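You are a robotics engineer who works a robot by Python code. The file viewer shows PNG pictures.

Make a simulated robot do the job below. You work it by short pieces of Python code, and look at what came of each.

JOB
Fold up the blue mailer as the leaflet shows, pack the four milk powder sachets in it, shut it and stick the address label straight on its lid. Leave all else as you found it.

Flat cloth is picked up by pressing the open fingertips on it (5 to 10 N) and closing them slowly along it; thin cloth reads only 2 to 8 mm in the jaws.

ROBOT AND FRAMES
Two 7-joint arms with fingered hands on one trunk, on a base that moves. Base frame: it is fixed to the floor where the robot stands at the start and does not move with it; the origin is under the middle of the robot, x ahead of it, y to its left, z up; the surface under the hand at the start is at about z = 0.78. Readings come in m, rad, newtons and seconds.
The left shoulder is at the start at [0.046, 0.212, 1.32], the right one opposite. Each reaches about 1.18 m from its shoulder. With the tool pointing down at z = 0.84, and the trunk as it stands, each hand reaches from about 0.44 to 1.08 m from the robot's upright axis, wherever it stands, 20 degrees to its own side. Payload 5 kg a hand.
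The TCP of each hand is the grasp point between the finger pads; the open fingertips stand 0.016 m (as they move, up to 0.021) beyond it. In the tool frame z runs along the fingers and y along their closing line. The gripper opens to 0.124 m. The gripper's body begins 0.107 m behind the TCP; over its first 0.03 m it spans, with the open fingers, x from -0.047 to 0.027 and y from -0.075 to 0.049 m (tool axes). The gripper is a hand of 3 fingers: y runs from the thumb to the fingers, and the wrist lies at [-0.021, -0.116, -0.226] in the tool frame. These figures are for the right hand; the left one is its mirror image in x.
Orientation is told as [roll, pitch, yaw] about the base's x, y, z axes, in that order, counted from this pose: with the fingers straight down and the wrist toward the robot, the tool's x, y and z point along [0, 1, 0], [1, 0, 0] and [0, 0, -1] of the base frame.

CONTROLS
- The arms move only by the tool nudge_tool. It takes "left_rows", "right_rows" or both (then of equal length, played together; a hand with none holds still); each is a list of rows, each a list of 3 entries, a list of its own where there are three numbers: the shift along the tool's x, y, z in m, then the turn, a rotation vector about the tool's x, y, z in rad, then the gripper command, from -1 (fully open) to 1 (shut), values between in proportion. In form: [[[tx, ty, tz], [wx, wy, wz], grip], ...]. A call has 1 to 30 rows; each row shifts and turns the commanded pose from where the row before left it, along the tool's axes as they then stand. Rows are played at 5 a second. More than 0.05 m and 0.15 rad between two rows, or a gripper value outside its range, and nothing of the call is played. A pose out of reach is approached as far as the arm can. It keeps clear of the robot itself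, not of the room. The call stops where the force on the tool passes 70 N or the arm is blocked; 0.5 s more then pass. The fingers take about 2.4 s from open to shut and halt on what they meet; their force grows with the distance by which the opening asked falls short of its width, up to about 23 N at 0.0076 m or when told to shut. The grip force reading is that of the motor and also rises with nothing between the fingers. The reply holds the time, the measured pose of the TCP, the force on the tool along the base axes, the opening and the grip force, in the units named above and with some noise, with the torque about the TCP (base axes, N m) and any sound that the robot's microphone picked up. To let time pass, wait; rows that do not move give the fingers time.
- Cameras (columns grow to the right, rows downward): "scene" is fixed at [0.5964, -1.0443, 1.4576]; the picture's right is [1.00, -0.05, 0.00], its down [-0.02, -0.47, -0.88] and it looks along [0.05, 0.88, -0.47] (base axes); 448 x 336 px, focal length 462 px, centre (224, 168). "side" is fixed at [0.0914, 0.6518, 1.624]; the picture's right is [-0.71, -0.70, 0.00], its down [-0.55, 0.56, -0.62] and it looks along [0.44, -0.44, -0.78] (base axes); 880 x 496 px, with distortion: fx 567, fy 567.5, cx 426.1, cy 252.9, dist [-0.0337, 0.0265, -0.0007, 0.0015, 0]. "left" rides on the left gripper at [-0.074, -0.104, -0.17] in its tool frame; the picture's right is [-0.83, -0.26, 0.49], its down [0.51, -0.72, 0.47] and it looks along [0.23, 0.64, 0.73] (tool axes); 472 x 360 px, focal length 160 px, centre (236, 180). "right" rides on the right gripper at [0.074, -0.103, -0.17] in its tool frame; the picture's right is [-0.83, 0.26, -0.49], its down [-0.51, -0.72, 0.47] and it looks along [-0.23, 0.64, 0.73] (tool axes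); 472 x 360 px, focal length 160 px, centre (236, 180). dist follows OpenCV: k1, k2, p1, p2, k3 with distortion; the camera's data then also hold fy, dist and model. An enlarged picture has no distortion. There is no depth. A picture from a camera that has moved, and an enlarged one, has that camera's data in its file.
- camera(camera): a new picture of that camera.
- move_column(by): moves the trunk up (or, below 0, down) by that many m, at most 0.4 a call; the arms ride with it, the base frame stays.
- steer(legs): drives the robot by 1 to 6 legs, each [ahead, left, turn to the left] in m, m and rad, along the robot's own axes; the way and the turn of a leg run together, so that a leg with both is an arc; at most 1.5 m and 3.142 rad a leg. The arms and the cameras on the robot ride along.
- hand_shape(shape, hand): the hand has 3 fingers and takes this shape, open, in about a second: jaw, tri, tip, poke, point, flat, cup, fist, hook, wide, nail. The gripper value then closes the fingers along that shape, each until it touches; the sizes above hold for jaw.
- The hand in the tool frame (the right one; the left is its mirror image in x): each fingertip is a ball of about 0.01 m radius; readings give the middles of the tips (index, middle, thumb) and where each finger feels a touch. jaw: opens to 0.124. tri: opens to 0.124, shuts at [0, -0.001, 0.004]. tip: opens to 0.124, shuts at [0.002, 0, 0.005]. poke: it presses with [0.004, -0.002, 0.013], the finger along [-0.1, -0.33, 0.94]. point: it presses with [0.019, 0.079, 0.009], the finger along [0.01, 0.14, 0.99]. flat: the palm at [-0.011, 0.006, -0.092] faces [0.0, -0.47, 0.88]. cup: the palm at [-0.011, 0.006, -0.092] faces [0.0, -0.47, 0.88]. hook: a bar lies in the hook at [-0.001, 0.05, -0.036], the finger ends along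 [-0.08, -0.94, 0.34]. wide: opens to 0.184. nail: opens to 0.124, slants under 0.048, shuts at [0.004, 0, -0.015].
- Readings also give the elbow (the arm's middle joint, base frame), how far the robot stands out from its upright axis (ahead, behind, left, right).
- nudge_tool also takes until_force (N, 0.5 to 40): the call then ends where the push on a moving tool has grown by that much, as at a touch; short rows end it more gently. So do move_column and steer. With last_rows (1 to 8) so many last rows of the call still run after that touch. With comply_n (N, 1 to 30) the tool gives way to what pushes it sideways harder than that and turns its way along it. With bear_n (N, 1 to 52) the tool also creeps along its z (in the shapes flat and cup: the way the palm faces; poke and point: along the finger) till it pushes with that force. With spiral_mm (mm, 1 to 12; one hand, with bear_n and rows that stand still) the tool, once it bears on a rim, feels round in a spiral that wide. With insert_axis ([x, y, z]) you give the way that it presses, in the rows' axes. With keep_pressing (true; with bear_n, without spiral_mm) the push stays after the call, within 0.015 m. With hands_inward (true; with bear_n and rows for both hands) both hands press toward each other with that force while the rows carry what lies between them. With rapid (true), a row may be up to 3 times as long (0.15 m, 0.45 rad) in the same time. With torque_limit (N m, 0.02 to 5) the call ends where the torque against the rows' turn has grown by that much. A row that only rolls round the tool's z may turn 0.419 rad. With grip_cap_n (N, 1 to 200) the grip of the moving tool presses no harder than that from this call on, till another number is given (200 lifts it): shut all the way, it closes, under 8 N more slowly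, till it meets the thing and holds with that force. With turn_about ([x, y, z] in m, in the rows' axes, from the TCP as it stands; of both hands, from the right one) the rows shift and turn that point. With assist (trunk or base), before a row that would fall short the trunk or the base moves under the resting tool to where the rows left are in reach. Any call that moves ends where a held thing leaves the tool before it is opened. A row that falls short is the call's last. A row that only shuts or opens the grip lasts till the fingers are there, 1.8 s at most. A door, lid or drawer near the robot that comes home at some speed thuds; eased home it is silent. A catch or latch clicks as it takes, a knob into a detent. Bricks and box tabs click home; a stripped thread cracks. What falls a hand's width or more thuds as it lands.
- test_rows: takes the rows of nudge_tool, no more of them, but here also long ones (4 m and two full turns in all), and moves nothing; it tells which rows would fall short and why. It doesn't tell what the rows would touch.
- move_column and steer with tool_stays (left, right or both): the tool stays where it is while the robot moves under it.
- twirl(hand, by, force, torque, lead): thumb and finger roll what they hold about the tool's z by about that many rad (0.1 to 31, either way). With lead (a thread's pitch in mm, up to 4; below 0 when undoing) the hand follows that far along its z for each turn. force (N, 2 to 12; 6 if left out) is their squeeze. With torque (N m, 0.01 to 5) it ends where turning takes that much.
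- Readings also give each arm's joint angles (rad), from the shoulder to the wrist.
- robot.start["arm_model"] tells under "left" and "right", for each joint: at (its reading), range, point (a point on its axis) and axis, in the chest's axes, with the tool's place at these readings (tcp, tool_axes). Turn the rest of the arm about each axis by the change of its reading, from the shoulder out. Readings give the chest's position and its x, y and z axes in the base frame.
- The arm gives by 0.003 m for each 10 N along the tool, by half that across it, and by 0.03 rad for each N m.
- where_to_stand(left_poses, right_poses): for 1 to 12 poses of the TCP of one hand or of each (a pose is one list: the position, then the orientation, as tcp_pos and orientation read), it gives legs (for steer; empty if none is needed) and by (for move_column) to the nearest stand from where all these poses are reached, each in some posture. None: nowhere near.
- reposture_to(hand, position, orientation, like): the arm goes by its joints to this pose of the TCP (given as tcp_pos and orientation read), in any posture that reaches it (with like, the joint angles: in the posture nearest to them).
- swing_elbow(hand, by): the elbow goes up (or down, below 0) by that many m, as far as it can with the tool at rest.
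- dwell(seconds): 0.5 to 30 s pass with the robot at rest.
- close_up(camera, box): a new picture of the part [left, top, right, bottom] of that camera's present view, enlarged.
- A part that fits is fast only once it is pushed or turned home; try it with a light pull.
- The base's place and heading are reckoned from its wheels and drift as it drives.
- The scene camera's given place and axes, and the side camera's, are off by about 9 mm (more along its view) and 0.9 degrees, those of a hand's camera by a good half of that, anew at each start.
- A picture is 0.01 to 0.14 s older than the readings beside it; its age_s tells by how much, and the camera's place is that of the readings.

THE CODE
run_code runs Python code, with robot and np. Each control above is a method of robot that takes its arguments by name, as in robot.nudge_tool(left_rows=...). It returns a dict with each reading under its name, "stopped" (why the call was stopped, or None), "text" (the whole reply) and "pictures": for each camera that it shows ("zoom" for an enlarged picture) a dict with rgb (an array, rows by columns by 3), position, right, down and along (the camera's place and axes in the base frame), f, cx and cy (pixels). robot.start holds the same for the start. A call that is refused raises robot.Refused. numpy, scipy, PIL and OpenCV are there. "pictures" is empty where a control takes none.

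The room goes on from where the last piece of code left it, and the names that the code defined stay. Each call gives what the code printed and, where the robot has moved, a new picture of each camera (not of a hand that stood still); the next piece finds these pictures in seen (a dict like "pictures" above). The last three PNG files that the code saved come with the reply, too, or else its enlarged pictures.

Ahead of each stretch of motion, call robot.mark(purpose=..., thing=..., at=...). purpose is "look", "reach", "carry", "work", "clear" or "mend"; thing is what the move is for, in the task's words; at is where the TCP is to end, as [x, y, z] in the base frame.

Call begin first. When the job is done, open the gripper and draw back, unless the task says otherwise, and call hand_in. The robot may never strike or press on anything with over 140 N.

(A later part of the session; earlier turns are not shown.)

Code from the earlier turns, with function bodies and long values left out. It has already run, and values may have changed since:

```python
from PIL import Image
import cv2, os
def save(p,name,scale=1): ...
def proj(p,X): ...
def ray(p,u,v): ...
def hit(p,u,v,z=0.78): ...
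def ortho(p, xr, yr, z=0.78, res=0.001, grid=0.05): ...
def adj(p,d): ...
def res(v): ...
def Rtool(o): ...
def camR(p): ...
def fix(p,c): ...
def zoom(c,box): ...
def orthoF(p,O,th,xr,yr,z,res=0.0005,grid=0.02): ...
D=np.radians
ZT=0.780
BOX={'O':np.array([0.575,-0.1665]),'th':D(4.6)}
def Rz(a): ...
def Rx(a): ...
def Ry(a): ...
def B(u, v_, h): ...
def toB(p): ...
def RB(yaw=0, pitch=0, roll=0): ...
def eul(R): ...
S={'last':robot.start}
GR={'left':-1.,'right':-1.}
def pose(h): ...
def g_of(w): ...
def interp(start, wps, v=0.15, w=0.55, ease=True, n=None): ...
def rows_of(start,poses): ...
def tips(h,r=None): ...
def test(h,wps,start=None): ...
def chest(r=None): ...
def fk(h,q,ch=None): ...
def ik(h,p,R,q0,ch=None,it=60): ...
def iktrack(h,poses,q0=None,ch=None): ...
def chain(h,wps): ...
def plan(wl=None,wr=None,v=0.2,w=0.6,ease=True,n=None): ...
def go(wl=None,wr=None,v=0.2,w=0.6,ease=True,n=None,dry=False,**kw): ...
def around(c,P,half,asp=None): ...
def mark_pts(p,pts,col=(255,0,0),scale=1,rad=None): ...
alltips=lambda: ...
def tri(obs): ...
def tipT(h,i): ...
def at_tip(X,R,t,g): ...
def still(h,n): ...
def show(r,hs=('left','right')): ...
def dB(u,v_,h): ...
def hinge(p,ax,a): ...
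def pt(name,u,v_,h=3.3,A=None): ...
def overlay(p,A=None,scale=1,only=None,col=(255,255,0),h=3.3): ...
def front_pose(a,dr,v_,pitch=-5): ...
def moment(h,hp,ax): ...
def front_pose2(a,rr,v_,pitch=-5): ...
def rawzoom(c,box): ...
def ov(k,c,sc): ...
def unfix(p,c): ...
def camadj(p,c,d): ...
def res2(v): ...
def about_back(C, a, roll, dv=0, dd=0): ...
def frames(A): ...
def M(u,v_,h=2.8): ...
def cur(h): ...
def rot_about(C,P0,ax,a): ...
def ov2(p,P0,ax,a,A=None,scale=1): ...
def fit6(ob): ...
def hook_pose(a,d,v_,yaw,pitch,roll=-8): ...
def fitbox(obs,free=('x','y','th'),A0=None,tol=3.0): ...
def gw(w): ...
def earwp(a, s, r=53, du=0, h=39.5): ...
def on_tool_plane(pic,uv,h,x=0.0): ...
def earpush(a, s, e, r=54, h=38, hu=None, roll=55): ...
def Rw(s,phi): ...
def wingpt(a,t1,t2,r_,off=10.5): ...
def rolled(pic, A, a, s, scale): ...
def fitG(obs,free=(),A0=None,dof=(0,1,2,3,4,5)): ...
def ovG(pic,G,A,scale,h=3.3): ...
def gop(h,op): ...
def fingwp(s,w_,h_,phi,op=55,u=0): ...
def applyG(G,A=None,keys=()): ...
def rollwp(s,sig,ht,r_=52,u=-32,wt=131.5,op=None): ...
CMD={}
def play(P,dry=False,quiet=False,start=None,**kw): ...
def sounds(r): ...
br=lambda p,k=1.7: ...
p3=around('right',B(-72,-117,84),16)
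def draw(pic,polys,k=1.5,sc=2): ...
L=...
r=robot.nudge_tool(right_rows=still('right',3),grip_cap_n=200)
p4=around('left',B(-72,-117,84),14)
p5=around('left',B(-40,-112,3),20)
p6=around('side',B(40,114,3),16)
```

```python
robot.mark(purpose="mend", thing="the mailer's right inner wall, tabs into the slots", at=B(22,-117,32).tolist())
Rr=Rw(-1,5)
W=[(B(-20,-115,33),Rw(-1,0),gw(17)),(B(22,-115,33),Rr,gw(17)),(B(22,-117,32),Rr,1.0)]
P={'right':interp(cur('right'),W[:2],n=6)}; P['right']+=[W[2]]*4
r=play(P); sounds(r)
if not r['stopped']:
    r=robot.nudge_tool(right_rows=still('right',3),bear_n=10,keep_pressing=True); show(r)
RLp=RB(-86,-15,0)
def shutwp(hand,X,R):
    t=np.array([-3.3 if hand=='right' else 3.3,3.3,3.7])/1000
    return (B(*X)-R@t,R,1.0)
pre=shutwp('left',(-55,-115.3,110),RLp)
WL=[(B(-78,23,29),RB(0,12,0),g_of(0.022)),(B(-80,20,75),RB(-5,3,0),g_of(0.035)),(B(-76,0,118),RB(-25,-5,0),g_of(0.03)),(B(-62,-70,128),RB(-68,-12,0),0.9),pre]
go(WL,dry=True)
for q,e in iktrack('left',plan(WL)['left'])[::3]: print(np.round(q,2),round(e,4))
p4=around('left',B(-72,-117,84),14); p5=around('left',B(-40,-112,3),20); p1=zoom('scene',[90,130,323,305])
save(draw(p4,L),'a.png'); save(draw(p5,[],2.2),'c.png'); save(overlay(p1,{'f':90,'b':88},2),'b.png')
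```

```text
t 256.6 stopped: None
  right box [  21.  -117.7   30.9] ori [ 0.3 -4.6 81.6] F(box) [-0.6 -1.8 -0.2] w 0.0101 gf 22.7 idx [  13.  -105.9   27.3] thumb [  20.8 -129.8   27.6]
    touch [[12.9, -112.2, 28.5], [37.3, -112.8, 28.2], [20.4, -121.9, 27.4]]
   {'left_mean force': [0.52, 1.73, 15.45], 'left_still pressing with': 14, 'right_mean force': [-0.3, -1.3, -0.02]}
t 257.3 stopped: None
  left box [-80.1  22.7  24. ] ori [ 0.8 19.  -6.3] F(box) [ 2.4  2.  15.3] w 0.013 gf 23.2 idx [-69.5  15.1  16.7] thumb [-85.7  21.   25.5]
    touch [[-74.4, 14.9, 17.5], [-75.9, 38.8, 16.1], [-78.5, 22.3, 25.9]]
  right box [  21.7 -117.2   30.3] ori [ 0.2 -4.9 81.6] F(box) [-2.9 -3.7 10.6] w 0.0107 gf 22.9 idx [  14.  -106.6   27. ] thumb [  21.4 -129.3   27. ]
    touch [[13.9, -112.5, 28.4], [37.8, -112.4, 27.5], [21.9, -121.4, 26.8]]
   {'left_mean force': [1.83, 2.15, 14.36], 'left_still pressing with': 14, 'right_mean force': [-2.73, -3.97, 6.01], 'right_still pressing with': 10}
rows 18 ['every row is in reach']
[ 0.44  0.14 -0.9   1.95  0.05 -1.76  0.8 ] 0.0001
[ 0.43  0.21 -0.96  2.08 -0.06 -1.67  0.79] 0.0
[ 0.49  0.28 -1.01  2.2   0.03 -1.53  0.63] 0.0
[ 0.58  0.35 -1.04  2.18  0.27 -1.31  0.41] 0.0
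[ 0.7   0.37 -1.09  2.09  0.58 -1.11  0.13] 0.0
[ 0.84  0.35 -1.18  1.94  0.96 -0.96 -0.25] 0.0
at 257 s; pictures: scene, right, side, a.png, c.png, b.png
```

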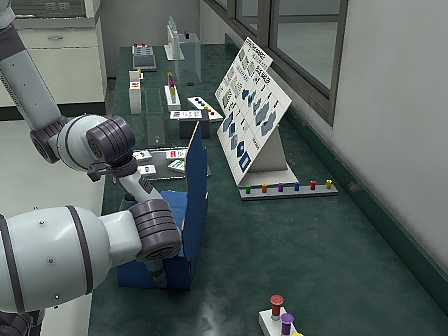

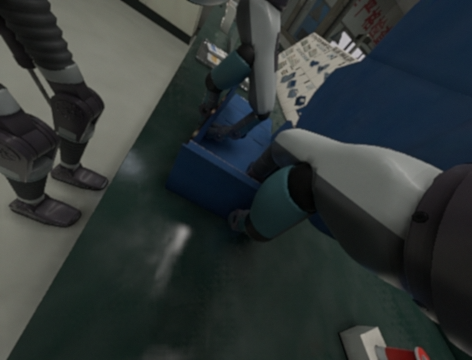

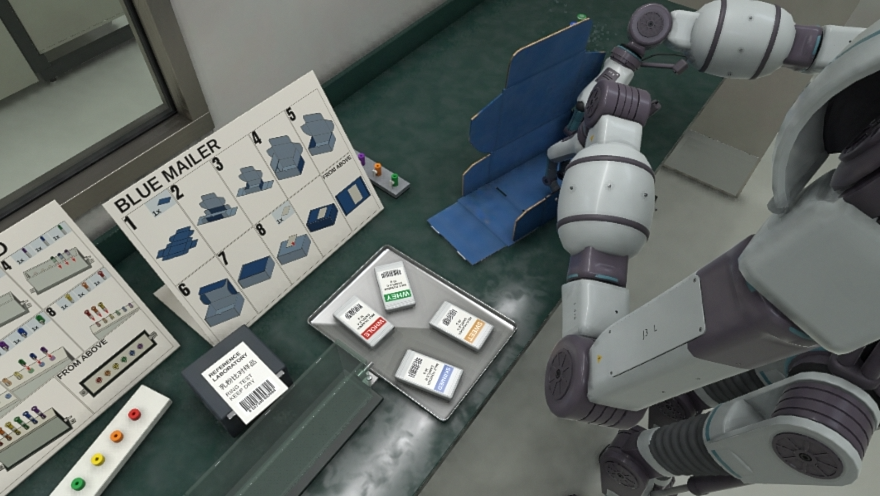

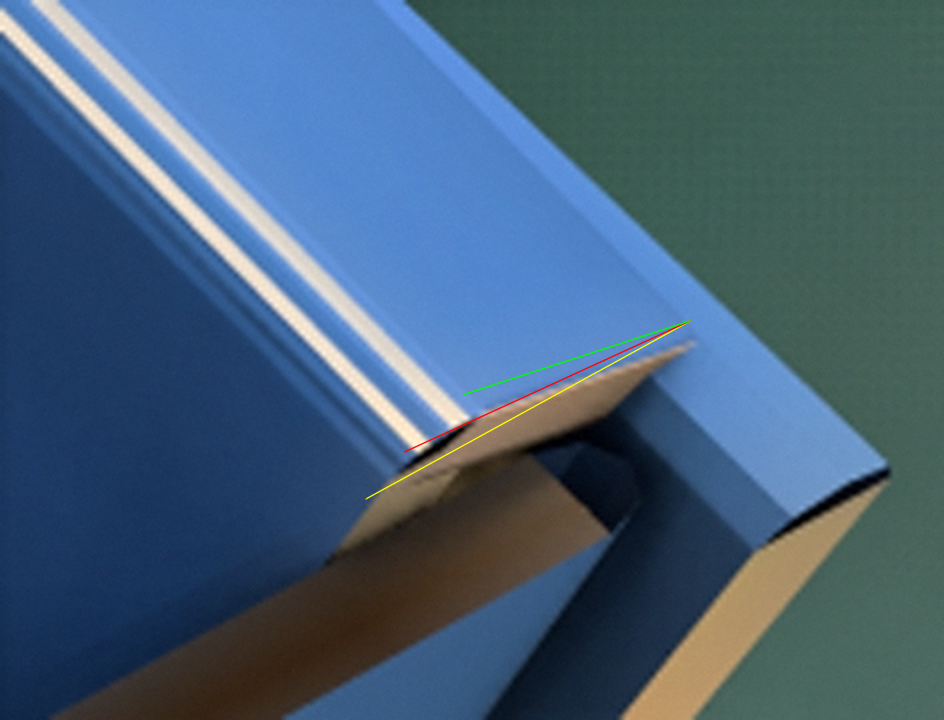

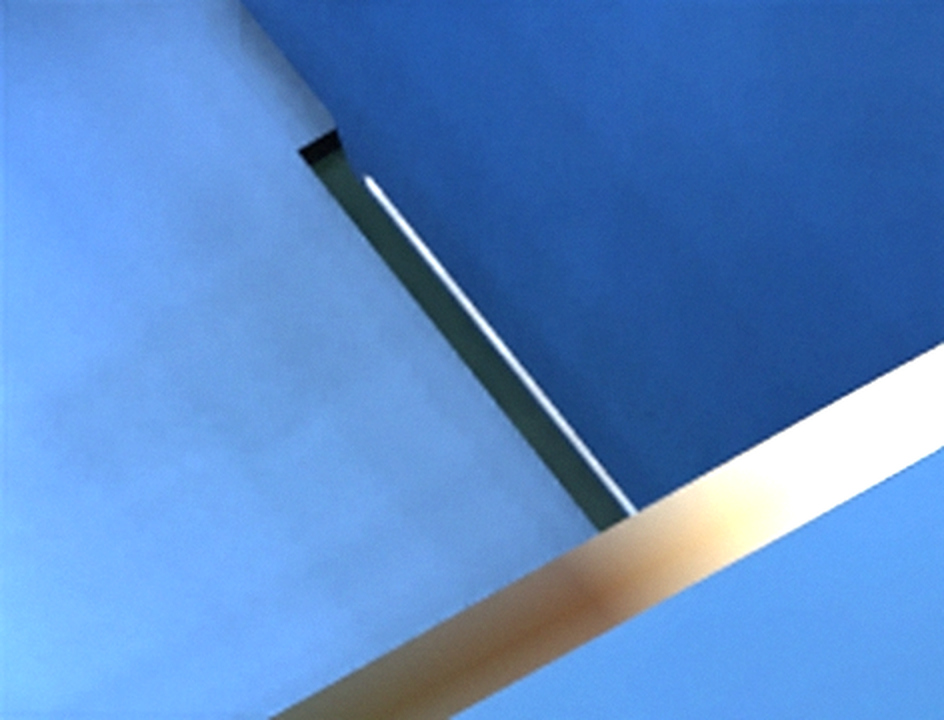

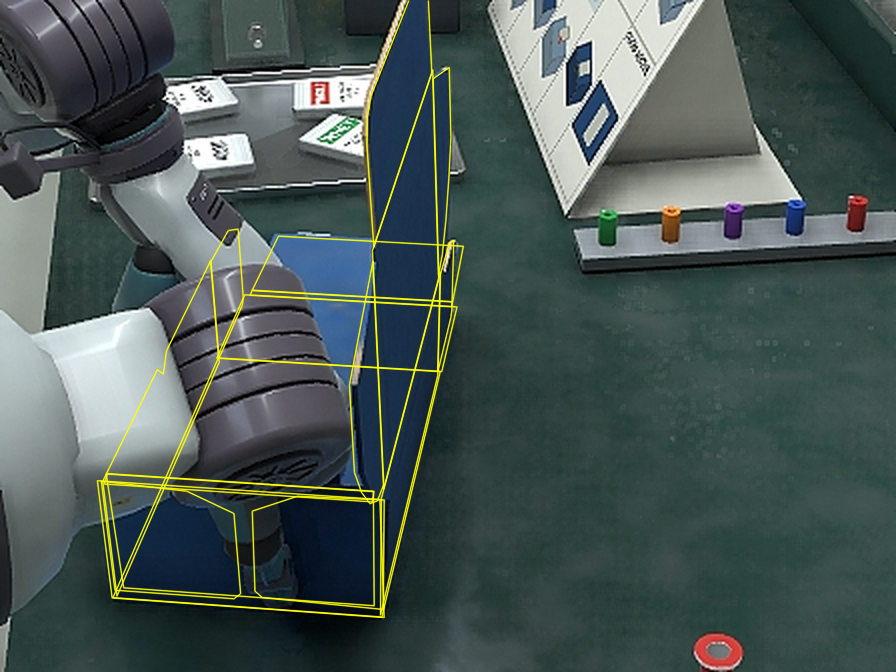

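```python
robot.mark(purpose="mend", thing="the mailer's right wall top, to press its tabs home", at=shutwp('left',(-55,-115.3,94),RLp)[0].tolist())
r=go(WL,v=0.16); sounds(r); show(r,('right',))
p3=around('right',B(-55,-117,95),45); p1=zoom('scene',[90,130,323,305]); p4=around('left',B(-55,-117,60),50)
T=tips('left'); print([toB(t).round(1) for t in T])
L2=[([(-73.4,-114.8,87.7),(73.4,-114.8,87.7)],(255,255,0)),([(-77.4,-121.8,84),(77.4,-121.8,84)],(255,0,0))]
save(draw(p3,L2,2),'a.png'); save(draw(p4,L2,1.6),'c.png'); save(overlay(p1,{'f':90,'b':88},2),'b.png')
```

```text
t 261.4 stopped: None
  left box [ -59.3 -112.5  110.5] ori [ -0.1 -14.8 -94.2] F(box) [-0.9 -0.9 -0.3] w 0.0002 gf 20.5 idx [ -66.8 -120.   106.8] thumb [ -59.5 -104.9  104. ]
   {'right_still pressing with': 10}
t 261.4 stopped: None
  right box [  23.1 -116.7   30.4] ori [ 0.1 -4.8 81.7] F(box) [-1.  -2.4 11.2] w 0.0093 gf 22.5 idx [  15.4 -106.1   27.1] thumb [  22.9 -128.8   27.1]
    touch [[15.2, -111.4, 27.5], [38.5, -112.4, 28.1], [22.5, -121.3, 26.7]]
   {'right_still pressing with': 10}
[array([ -66.8, -120. ,  106.8]), array([ -42.9, -118.4,  108.5]), array([ -59.5, -104.9,  104. ])]
at 261 s; pictures: scene, left, side, a.png, c.png, b.png
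```

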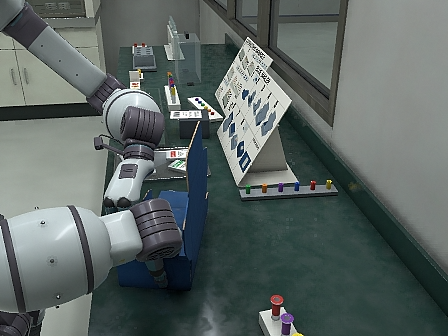

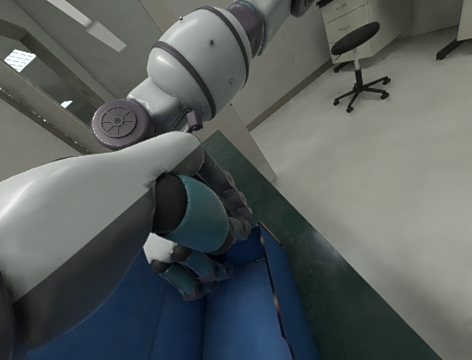

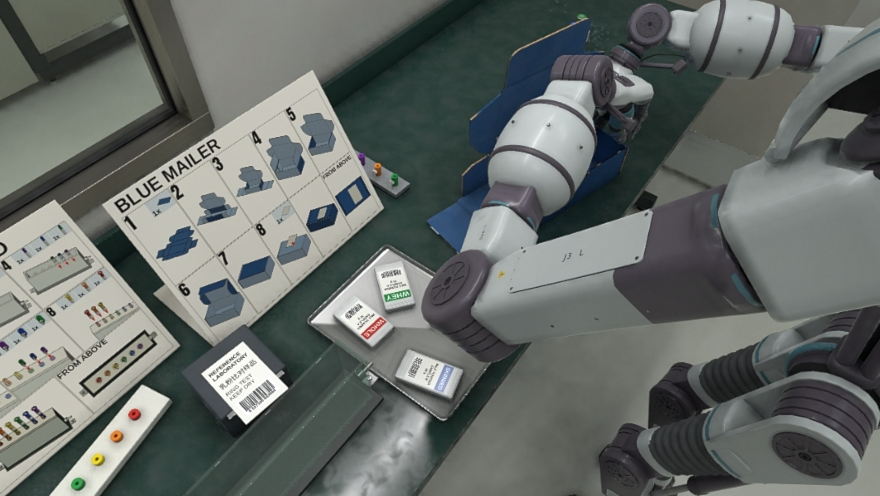

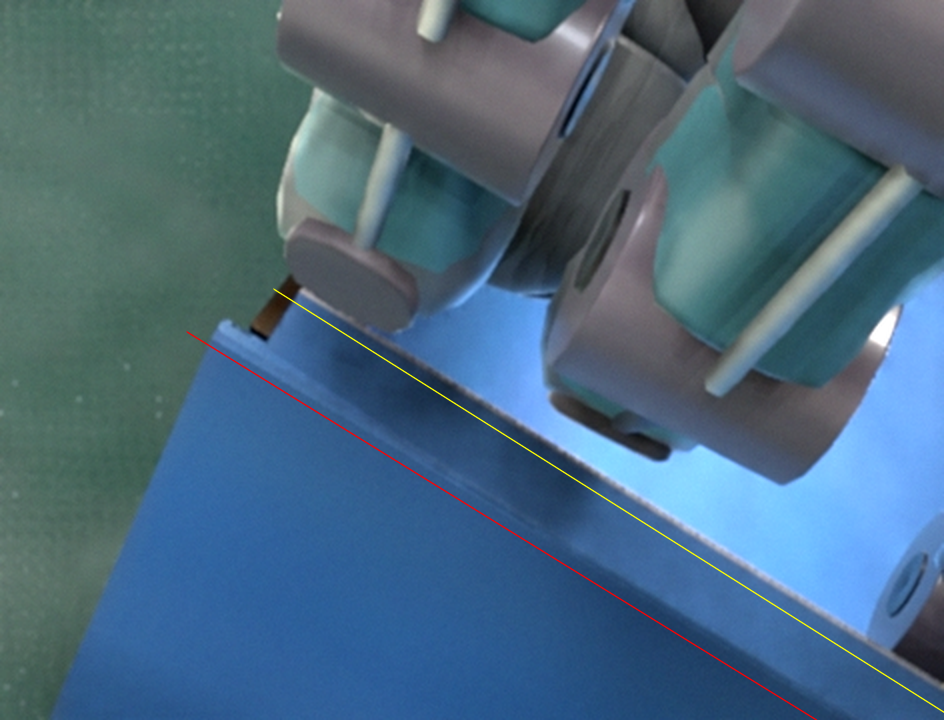

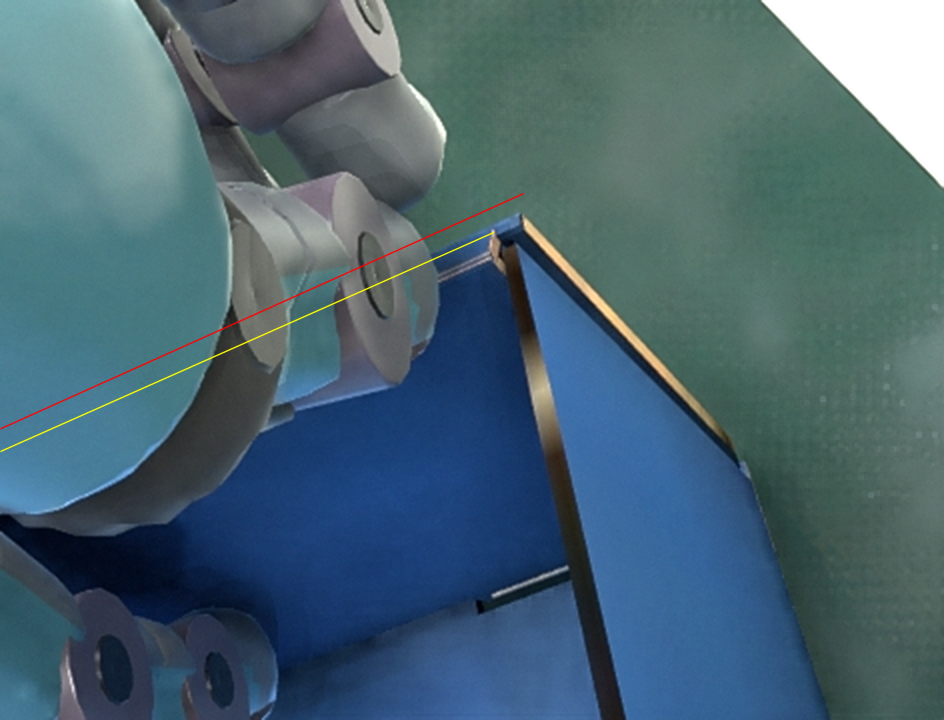

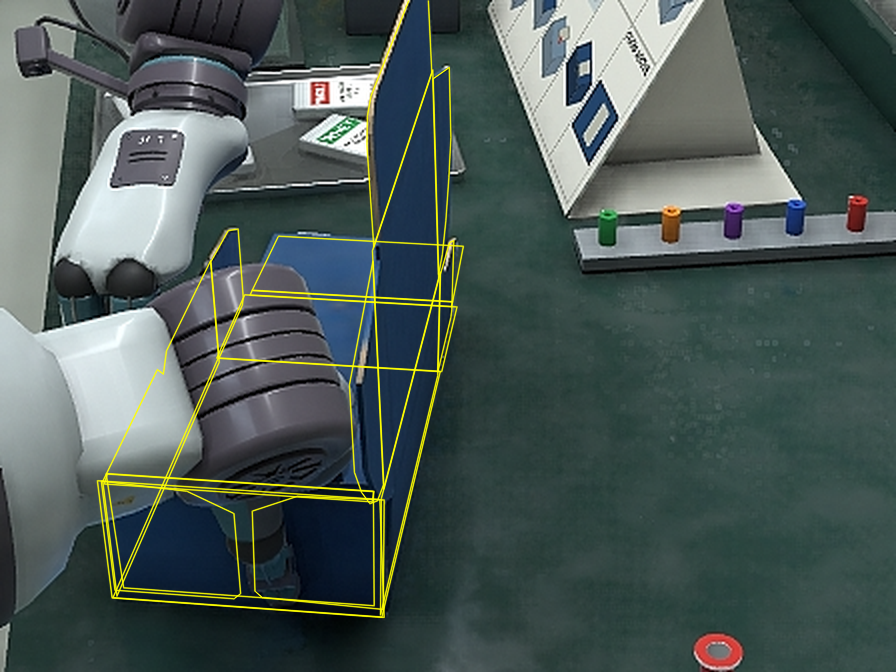

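```python
c=cur('left')
seq=[(c[0]+dB(2,3,-3),c[1],1.0),(c[0]+dB(3,5,-7),c[1],1.0)]+[(c[0]+dB(3,5,-7-2.5*k),c[1],1.0) for k in range(1,10)]
r=play({'left':seq},until_force=36); sounds(r); show(r,('right',))
p3=around('right',B(-65,-117,88),22); p4=around('left',B(-55,-114,40),40)
save(draw(p3,[],2),'a.png'); save(draw(p4,[],1.8),'c.png')
```

```text
t 263.8 stopped: None
  left box [ -56.3 -107.5   97.6] ori [ -0.5 -15.8 -94. ] F(box) [-0.6  1.7 33.2] w 0.0002 gf 4.8 idx [ -64.2 -115.1   94.1] thumb [ -56.1 -100.7   92.2]
    touch [[-67.6, -115.7, 86.5], [-44.1, -112.3, 88.8], None]
   {'right_still pressing with': 10}
t 263.8 stopped: None
  right box [  22.8 -117.    30.3] ori [ 0.  -4.7 81.7] F(box) [ 2.8 -2.4  9.5] w 0.009 gf 22.9 idx [  15.2 -106.4   27. ] thumb [  22.6 -129.1   27. ]
    touch [[14.6, -111.1, 27.2], [38.9, -112.2, 28.2], [22.8, -121.0, 27.5]]
   {'right_still pressing with': 10}
at 264 s; pictures: scene, left, side, a.png, c.png
```

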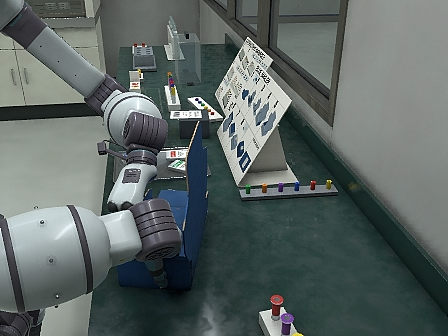

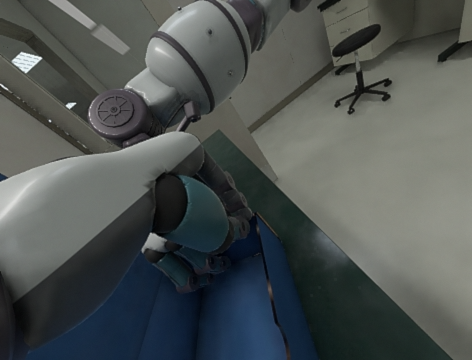

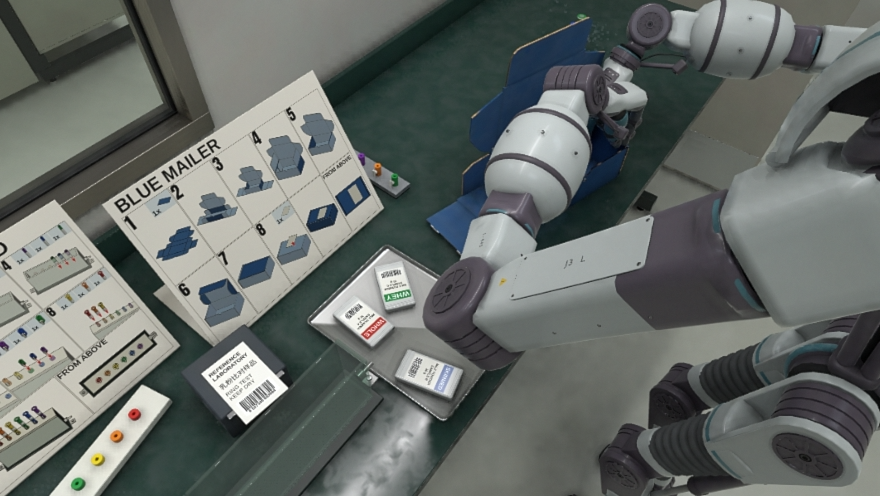

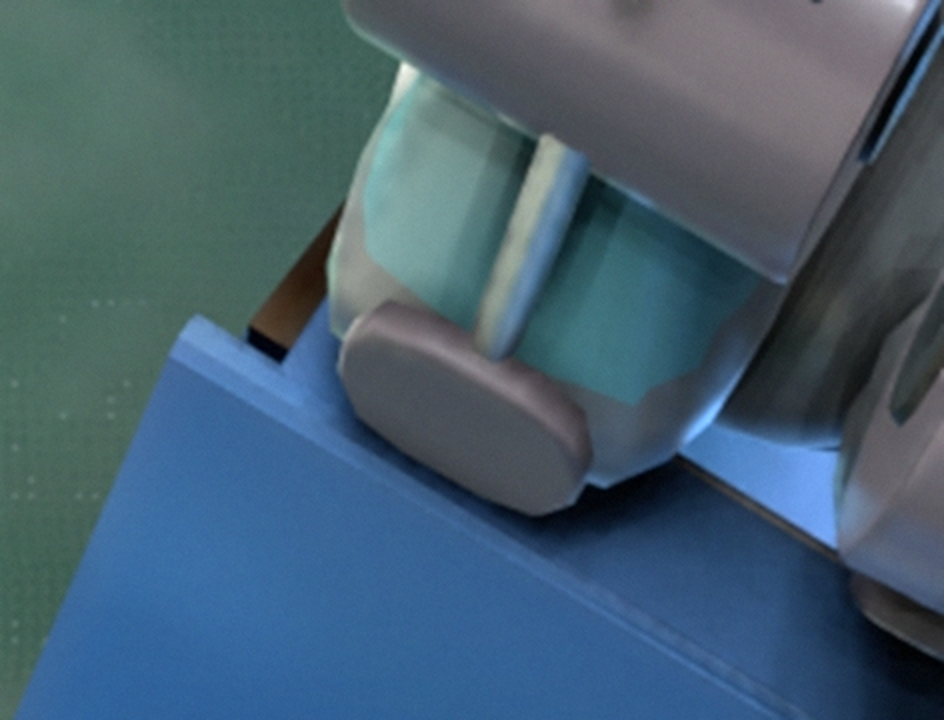

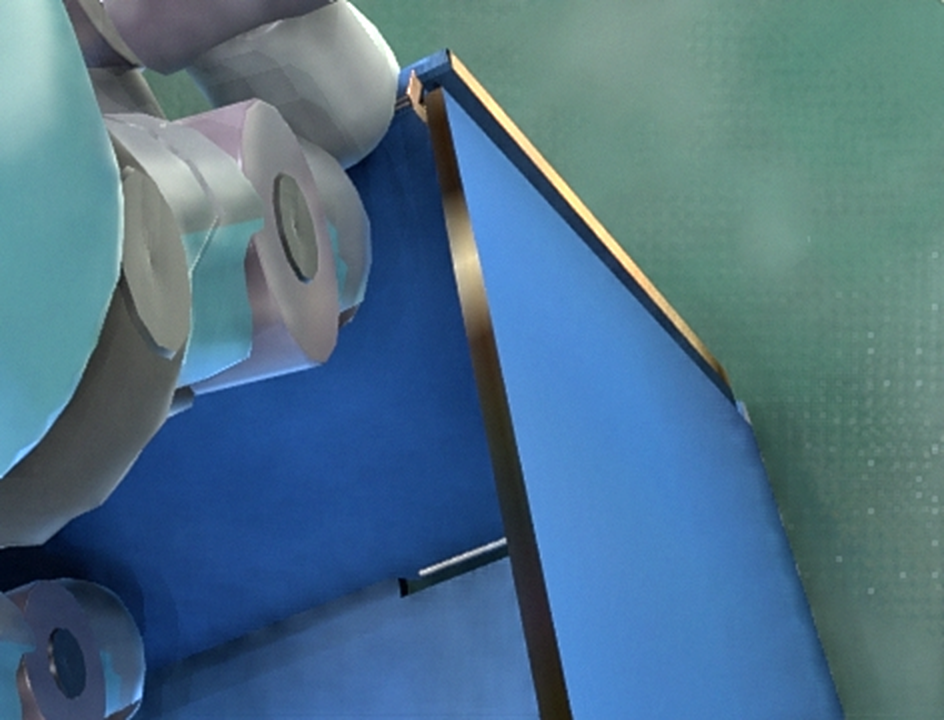

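```python
p4=around('left',B(-35,-113,3),12); p5=around('left',B(-73,-114,84),9); p6=around('scene',B(65,-118,80),14); p7=around('left',B(40,-113,3),14)
save(draw(p4,[],2.2),'a.png'); save(draw(p5,[],1.8),'b.png'); save(draw(p6,[],2),'c.png')
```

```text
at 264 s; pictures: a.png, b.png, c.png
```

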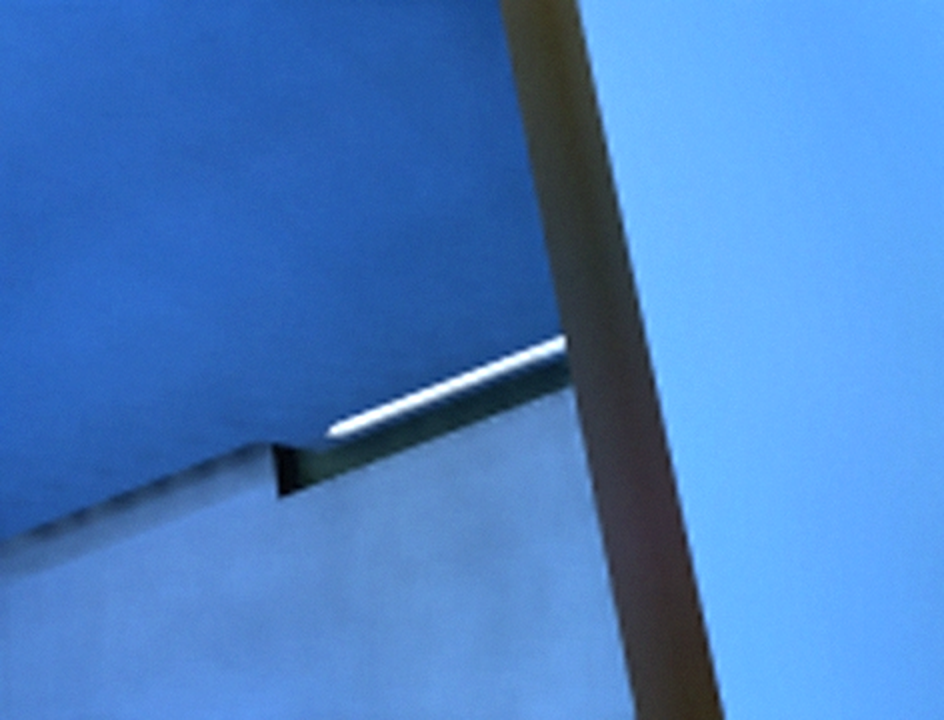

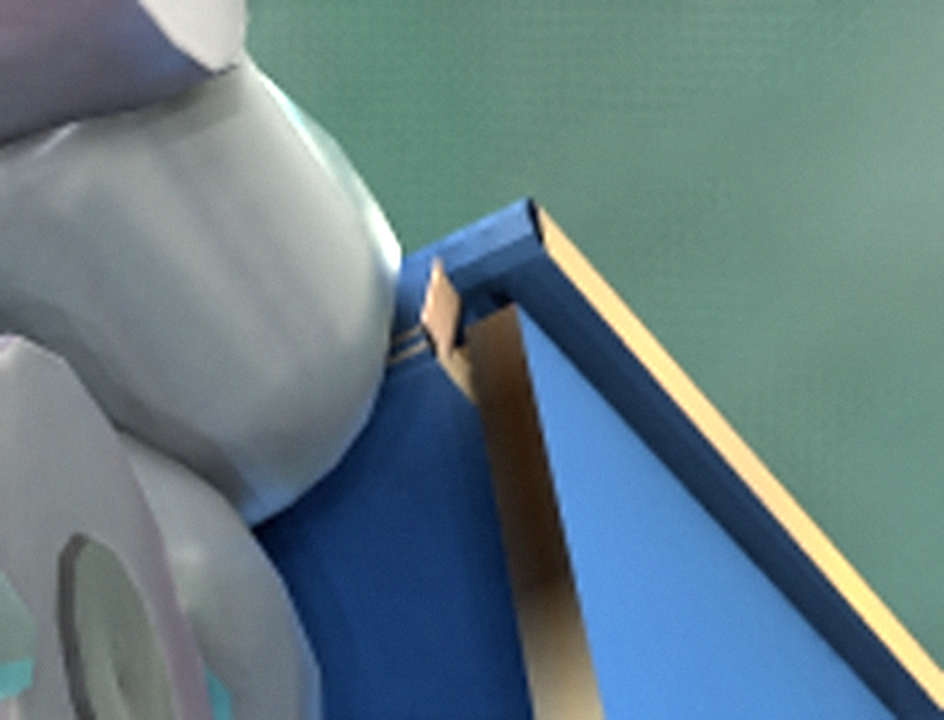

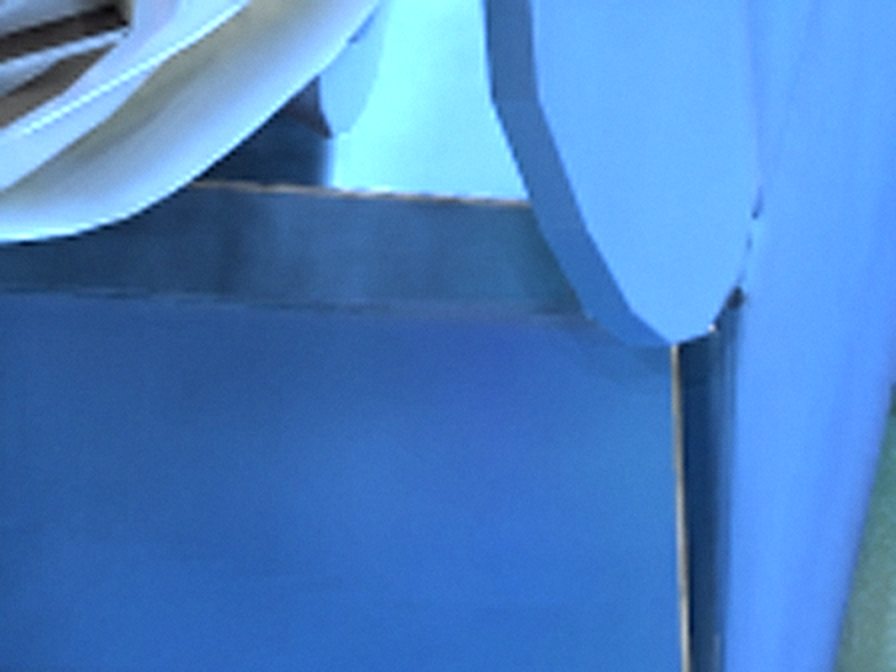

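```python
p8=around('side',B(40,288,2),10); p9=around('scene',B(-40,288,2),10)
save(draw(p7,[],2.2),'a.png'); save(draw(p8,[([(70,288.4,2.8),(10,288.4,2.8)],(255,255,0))],1.5,1.2),'b.png'); save(draw(p9,[],1.5),'c.png')
```

```text
at 264 s; pictures: a.png, b.png, c.png
```

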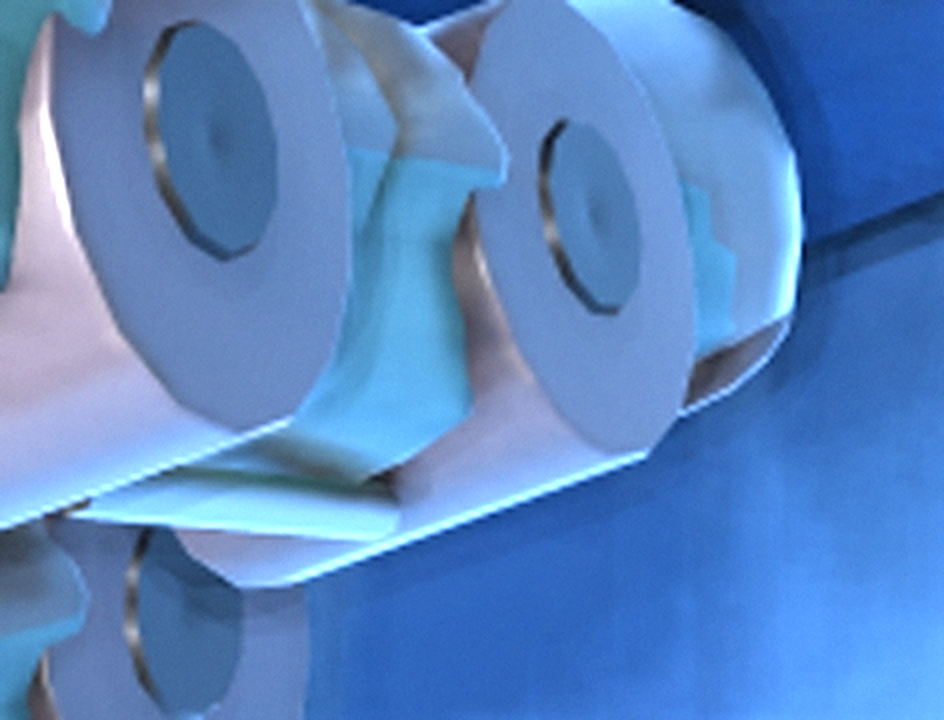

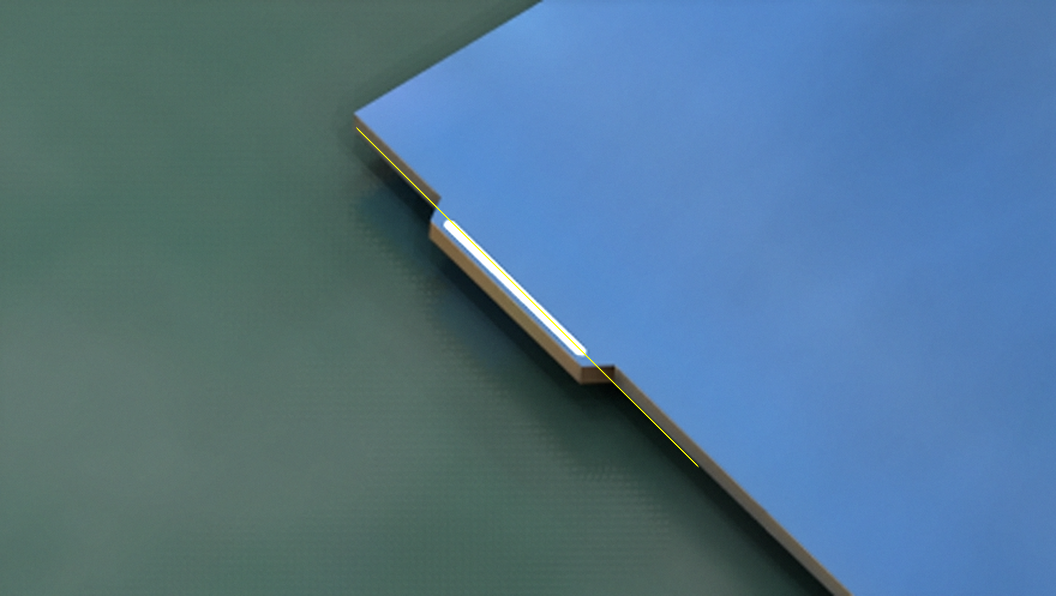

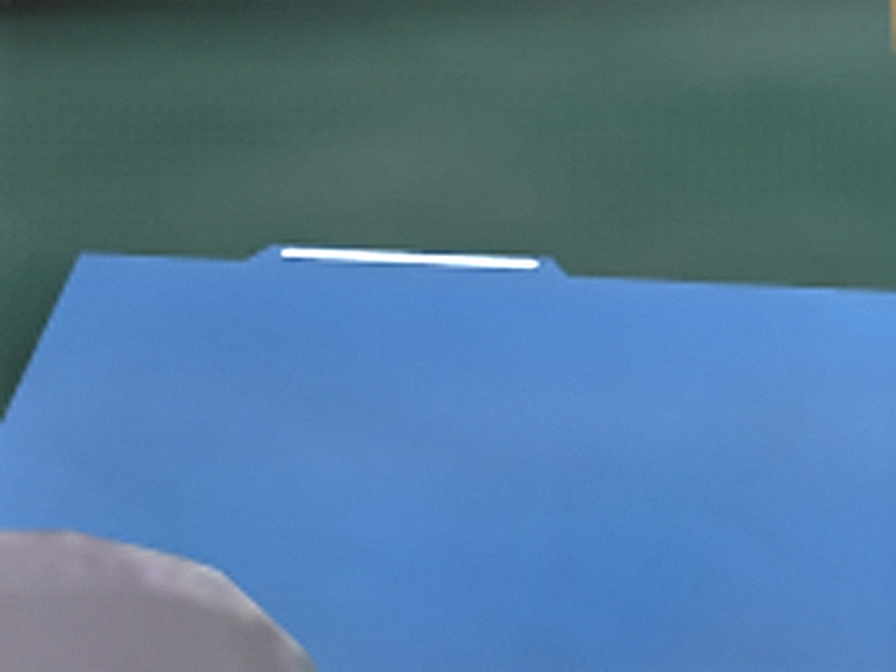

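```python
for uv in ((355,113),(440,197),(431,221),(582,366),(615,366),(449,225),(582,351)): print('flat',toB(hit(p8,uv[0]/1.2,uv[1]/1.2,ZT+0.0028)).round(1))
ps=around('side',B(40,114,3),12); save(draw(ps,[],1.5,1.2),'b.png')
pc=around('side',B(50,205,3),22); save(draw(pc,[],1.6,1.2),'c.png')
# front right tab seen by the left camera
S0=toB(hit(p4,278/2,497/2,ZT+0.0028)); print('slot corner',S0.round(1))
def ray(pic,uv):
    d=pic['along']+pic['right']*(uv[0]-pic['cx'])/pic['f']+pic['down']*(uv[1]-pic['cy'])/pic['f']; o=toB(pic['position']); return o,Rz(-BOX['th'])@d
for name,uv in (('root',(272,443)),('tipc',(340,453)),('bead',(330,433))):
    o,d=ray(p4,np.array(uv)/2)
    for hh in (2.8,3.8,4.8,5.8,6.8): print(name,hh,(o+d*(hh-o[2])/d[2]-S0).round(1))
```

```text
flat [ 71.7 287.2   2.8]
flat [ 56.5 287.2   2.8]
flat [ 54.3 290.1   2.8]
flat [ 28.3 289.7   2.8]
flat [ 26.1 286.9   2.8]
flat [ 52.7 288.9   2.8]
flat [ 29.9 288.4   2.8]
slot corner [ -23.3 -110.     2.8]
root 2.8 [-0.1 -2.8 -0. ]
root 3.8 [-0.5 -2.2  1. ]
root 4.8 [-1.  -1.6  2. ]
root 5.8 [-1.5 -1.   3. ]
root 6.8 [-2.  -0.4  4. ]
tipc 2.8 [-3.7 -1.  -0. ]
tipc 3.8 [-4.2 -0.4  1. ]
tipc 4.8 [-4.7  0.1  2. ]
tipc 5.8 [-5.1  0.7  3. ]
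tipc 6.8 [-5.6  1.3  4. ]
bead 2.8 [-3.3 -2.2 -0. ]
bead 3.8 [-3.8 -1.6  1. ]
bead 4.8 [-4.3 -1.   2. ]
bead 5.8 [-4.7 -0.4  3. ]
bead 6.8 [-5.2  0.1  4. ]
at 264 s; pictures: b.png, c.png
```

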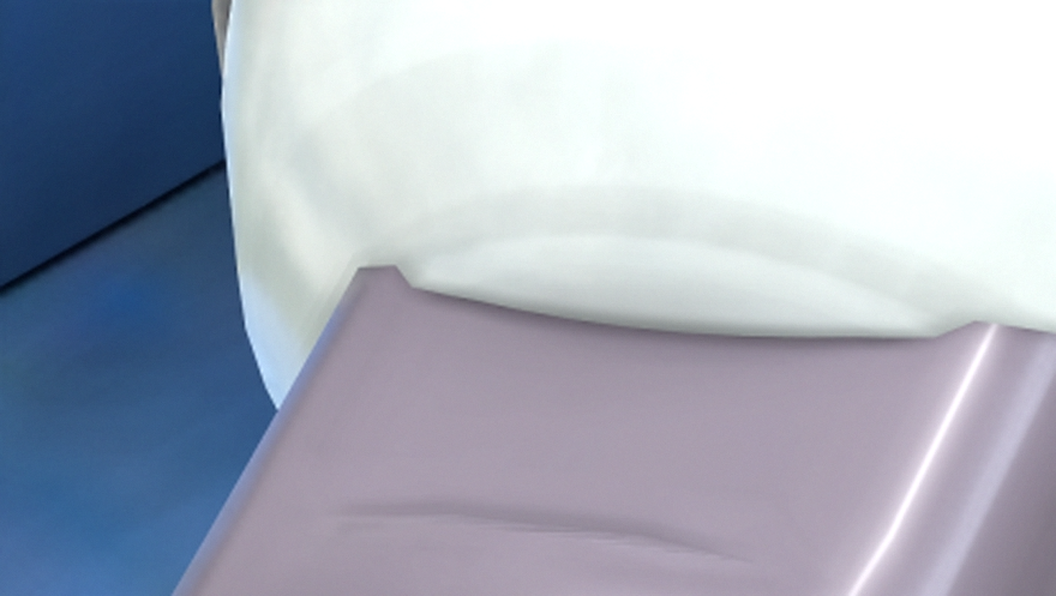

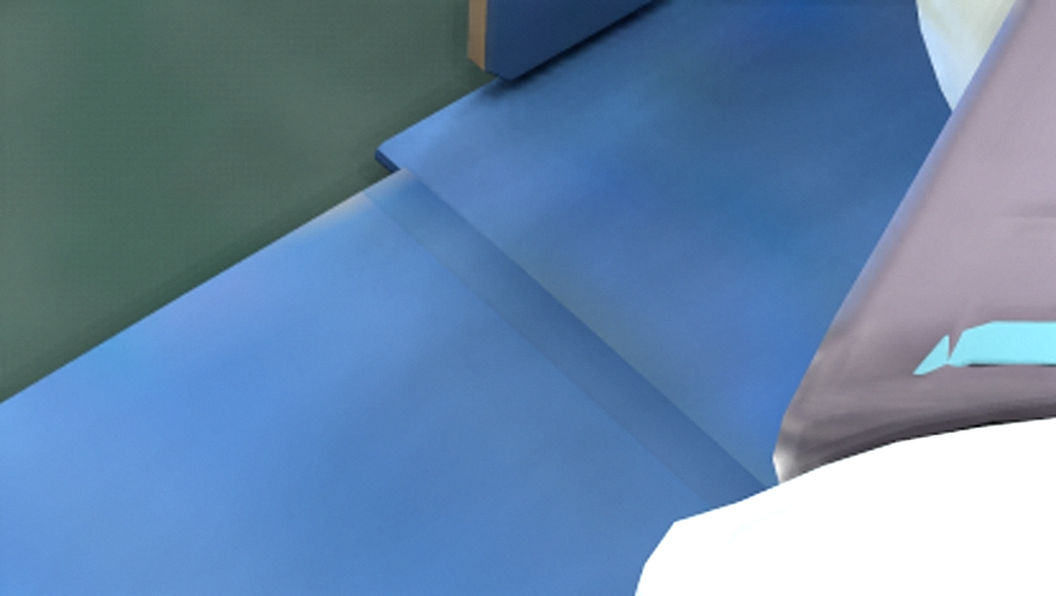

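```python
r=robot.nudge_tool(right_rows=still('right',2),grip_cap_n=8,bear_n=5,keep_pressing=True); show(r); sounds(r)
c=CMD['left']; p,R=pose('left'); print(toB(c[0]),toB(p))
X=toB(c[0]); top=B(X[0],X[1]+3,toB(p)[2]+3)
seq=[(B(X[0],X[1],toB(p)[2]-3),c[1],1.0),(B(X[0],X[1]+1,toB(p)[2]+4),c[1],1.0),(top,c[1],1.0)]+[(top+dB(0,0,-3*k),c[1],1.0) for k in range(1,10)]
r=play({'left':seq},start={'left':c}); sounds(r); show(r,('right',))
p3=around('right',B(-65,-117,88),22); p4=around('left',B(-35,-113,3),12); p5=around('left',B(-73,-114,84),9)
save(draw(p3,[],2),'c.png'); save(draw(p4,[],2.2),'a.png'); save(draw(p5,[],1.8),'b.png')
```

```text
t 264.7 stopped: None
  left box [ -55.6 -107.5   96.4] ori [ -0.3 -15.8 -94.1] F(box) [-2.4  1.  28.8] w 0.0002 gf 10.8 idx [ -63.5 -115.1   92.9] thumb [ -55.9 -101.8   91.9]
    touch [[-65.1, -116.6, 86.2], [-43.4, -111.8, 89.0], None]
  right box [  22.9 -116.8   30.4] ori [ 0.1 -4.8 81.6] F(box) [ 2.4 -1.5  3. ] w 0.009 gf 8.6 idx [  13.4 -104.6   26.5] thumb [  22.4 -129.3   25.8]
    touch [[13.5, -111.0, 27.2], [38.6, -111.5, 28.0], [23.6, -120.7, 27.5]]
   {'left_mean force': [-0.78, 0.71, 30.25], 'right_mean force': [3.14, -2.37, 5.13], 'right_still pressing with': 5}
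[ -56.3411118  -107.47072618   81.        ] [ -55.61144765 -107.48980204   96.4       ]
t 267.9 stopped: None
  left box [ -55.6 -105.5   96.9] ori [ -0.9 -17.  -93.9] F(box) [ 2.   1.3 47.9] w 0.0002 gf 16.8 idx [ -63.9 -115.    93.4] thumb [ -54.5 -100.2   93. ]
    touch [[-68.0, -120.5, 84.6], None, None]
   {'right_still pressing with': 5, 'heard': 'click, click'}
SOUND ['heard: click, click']
t 267.9 stopped: None
  right box [  22.3 -116.2   27.9] ori [ 0.1 -4.8 81.6] F(box) [ 3.9 -2.7  4.6] w 0.0097 gf 7.9 idx [  13.8 -103.6   24. ] thumb [  22.1 -129.8   23.9]
    touch [[14.5, -111.7, 24.8], [38.4, -111.2, 24.3], [22.7, -121.5, 24.1]]
   {'right_still pressing with': 5, 'heard': 'click, click'}
at 272 s; pictures: scene, right, side, c.png, a.png, b.png
```

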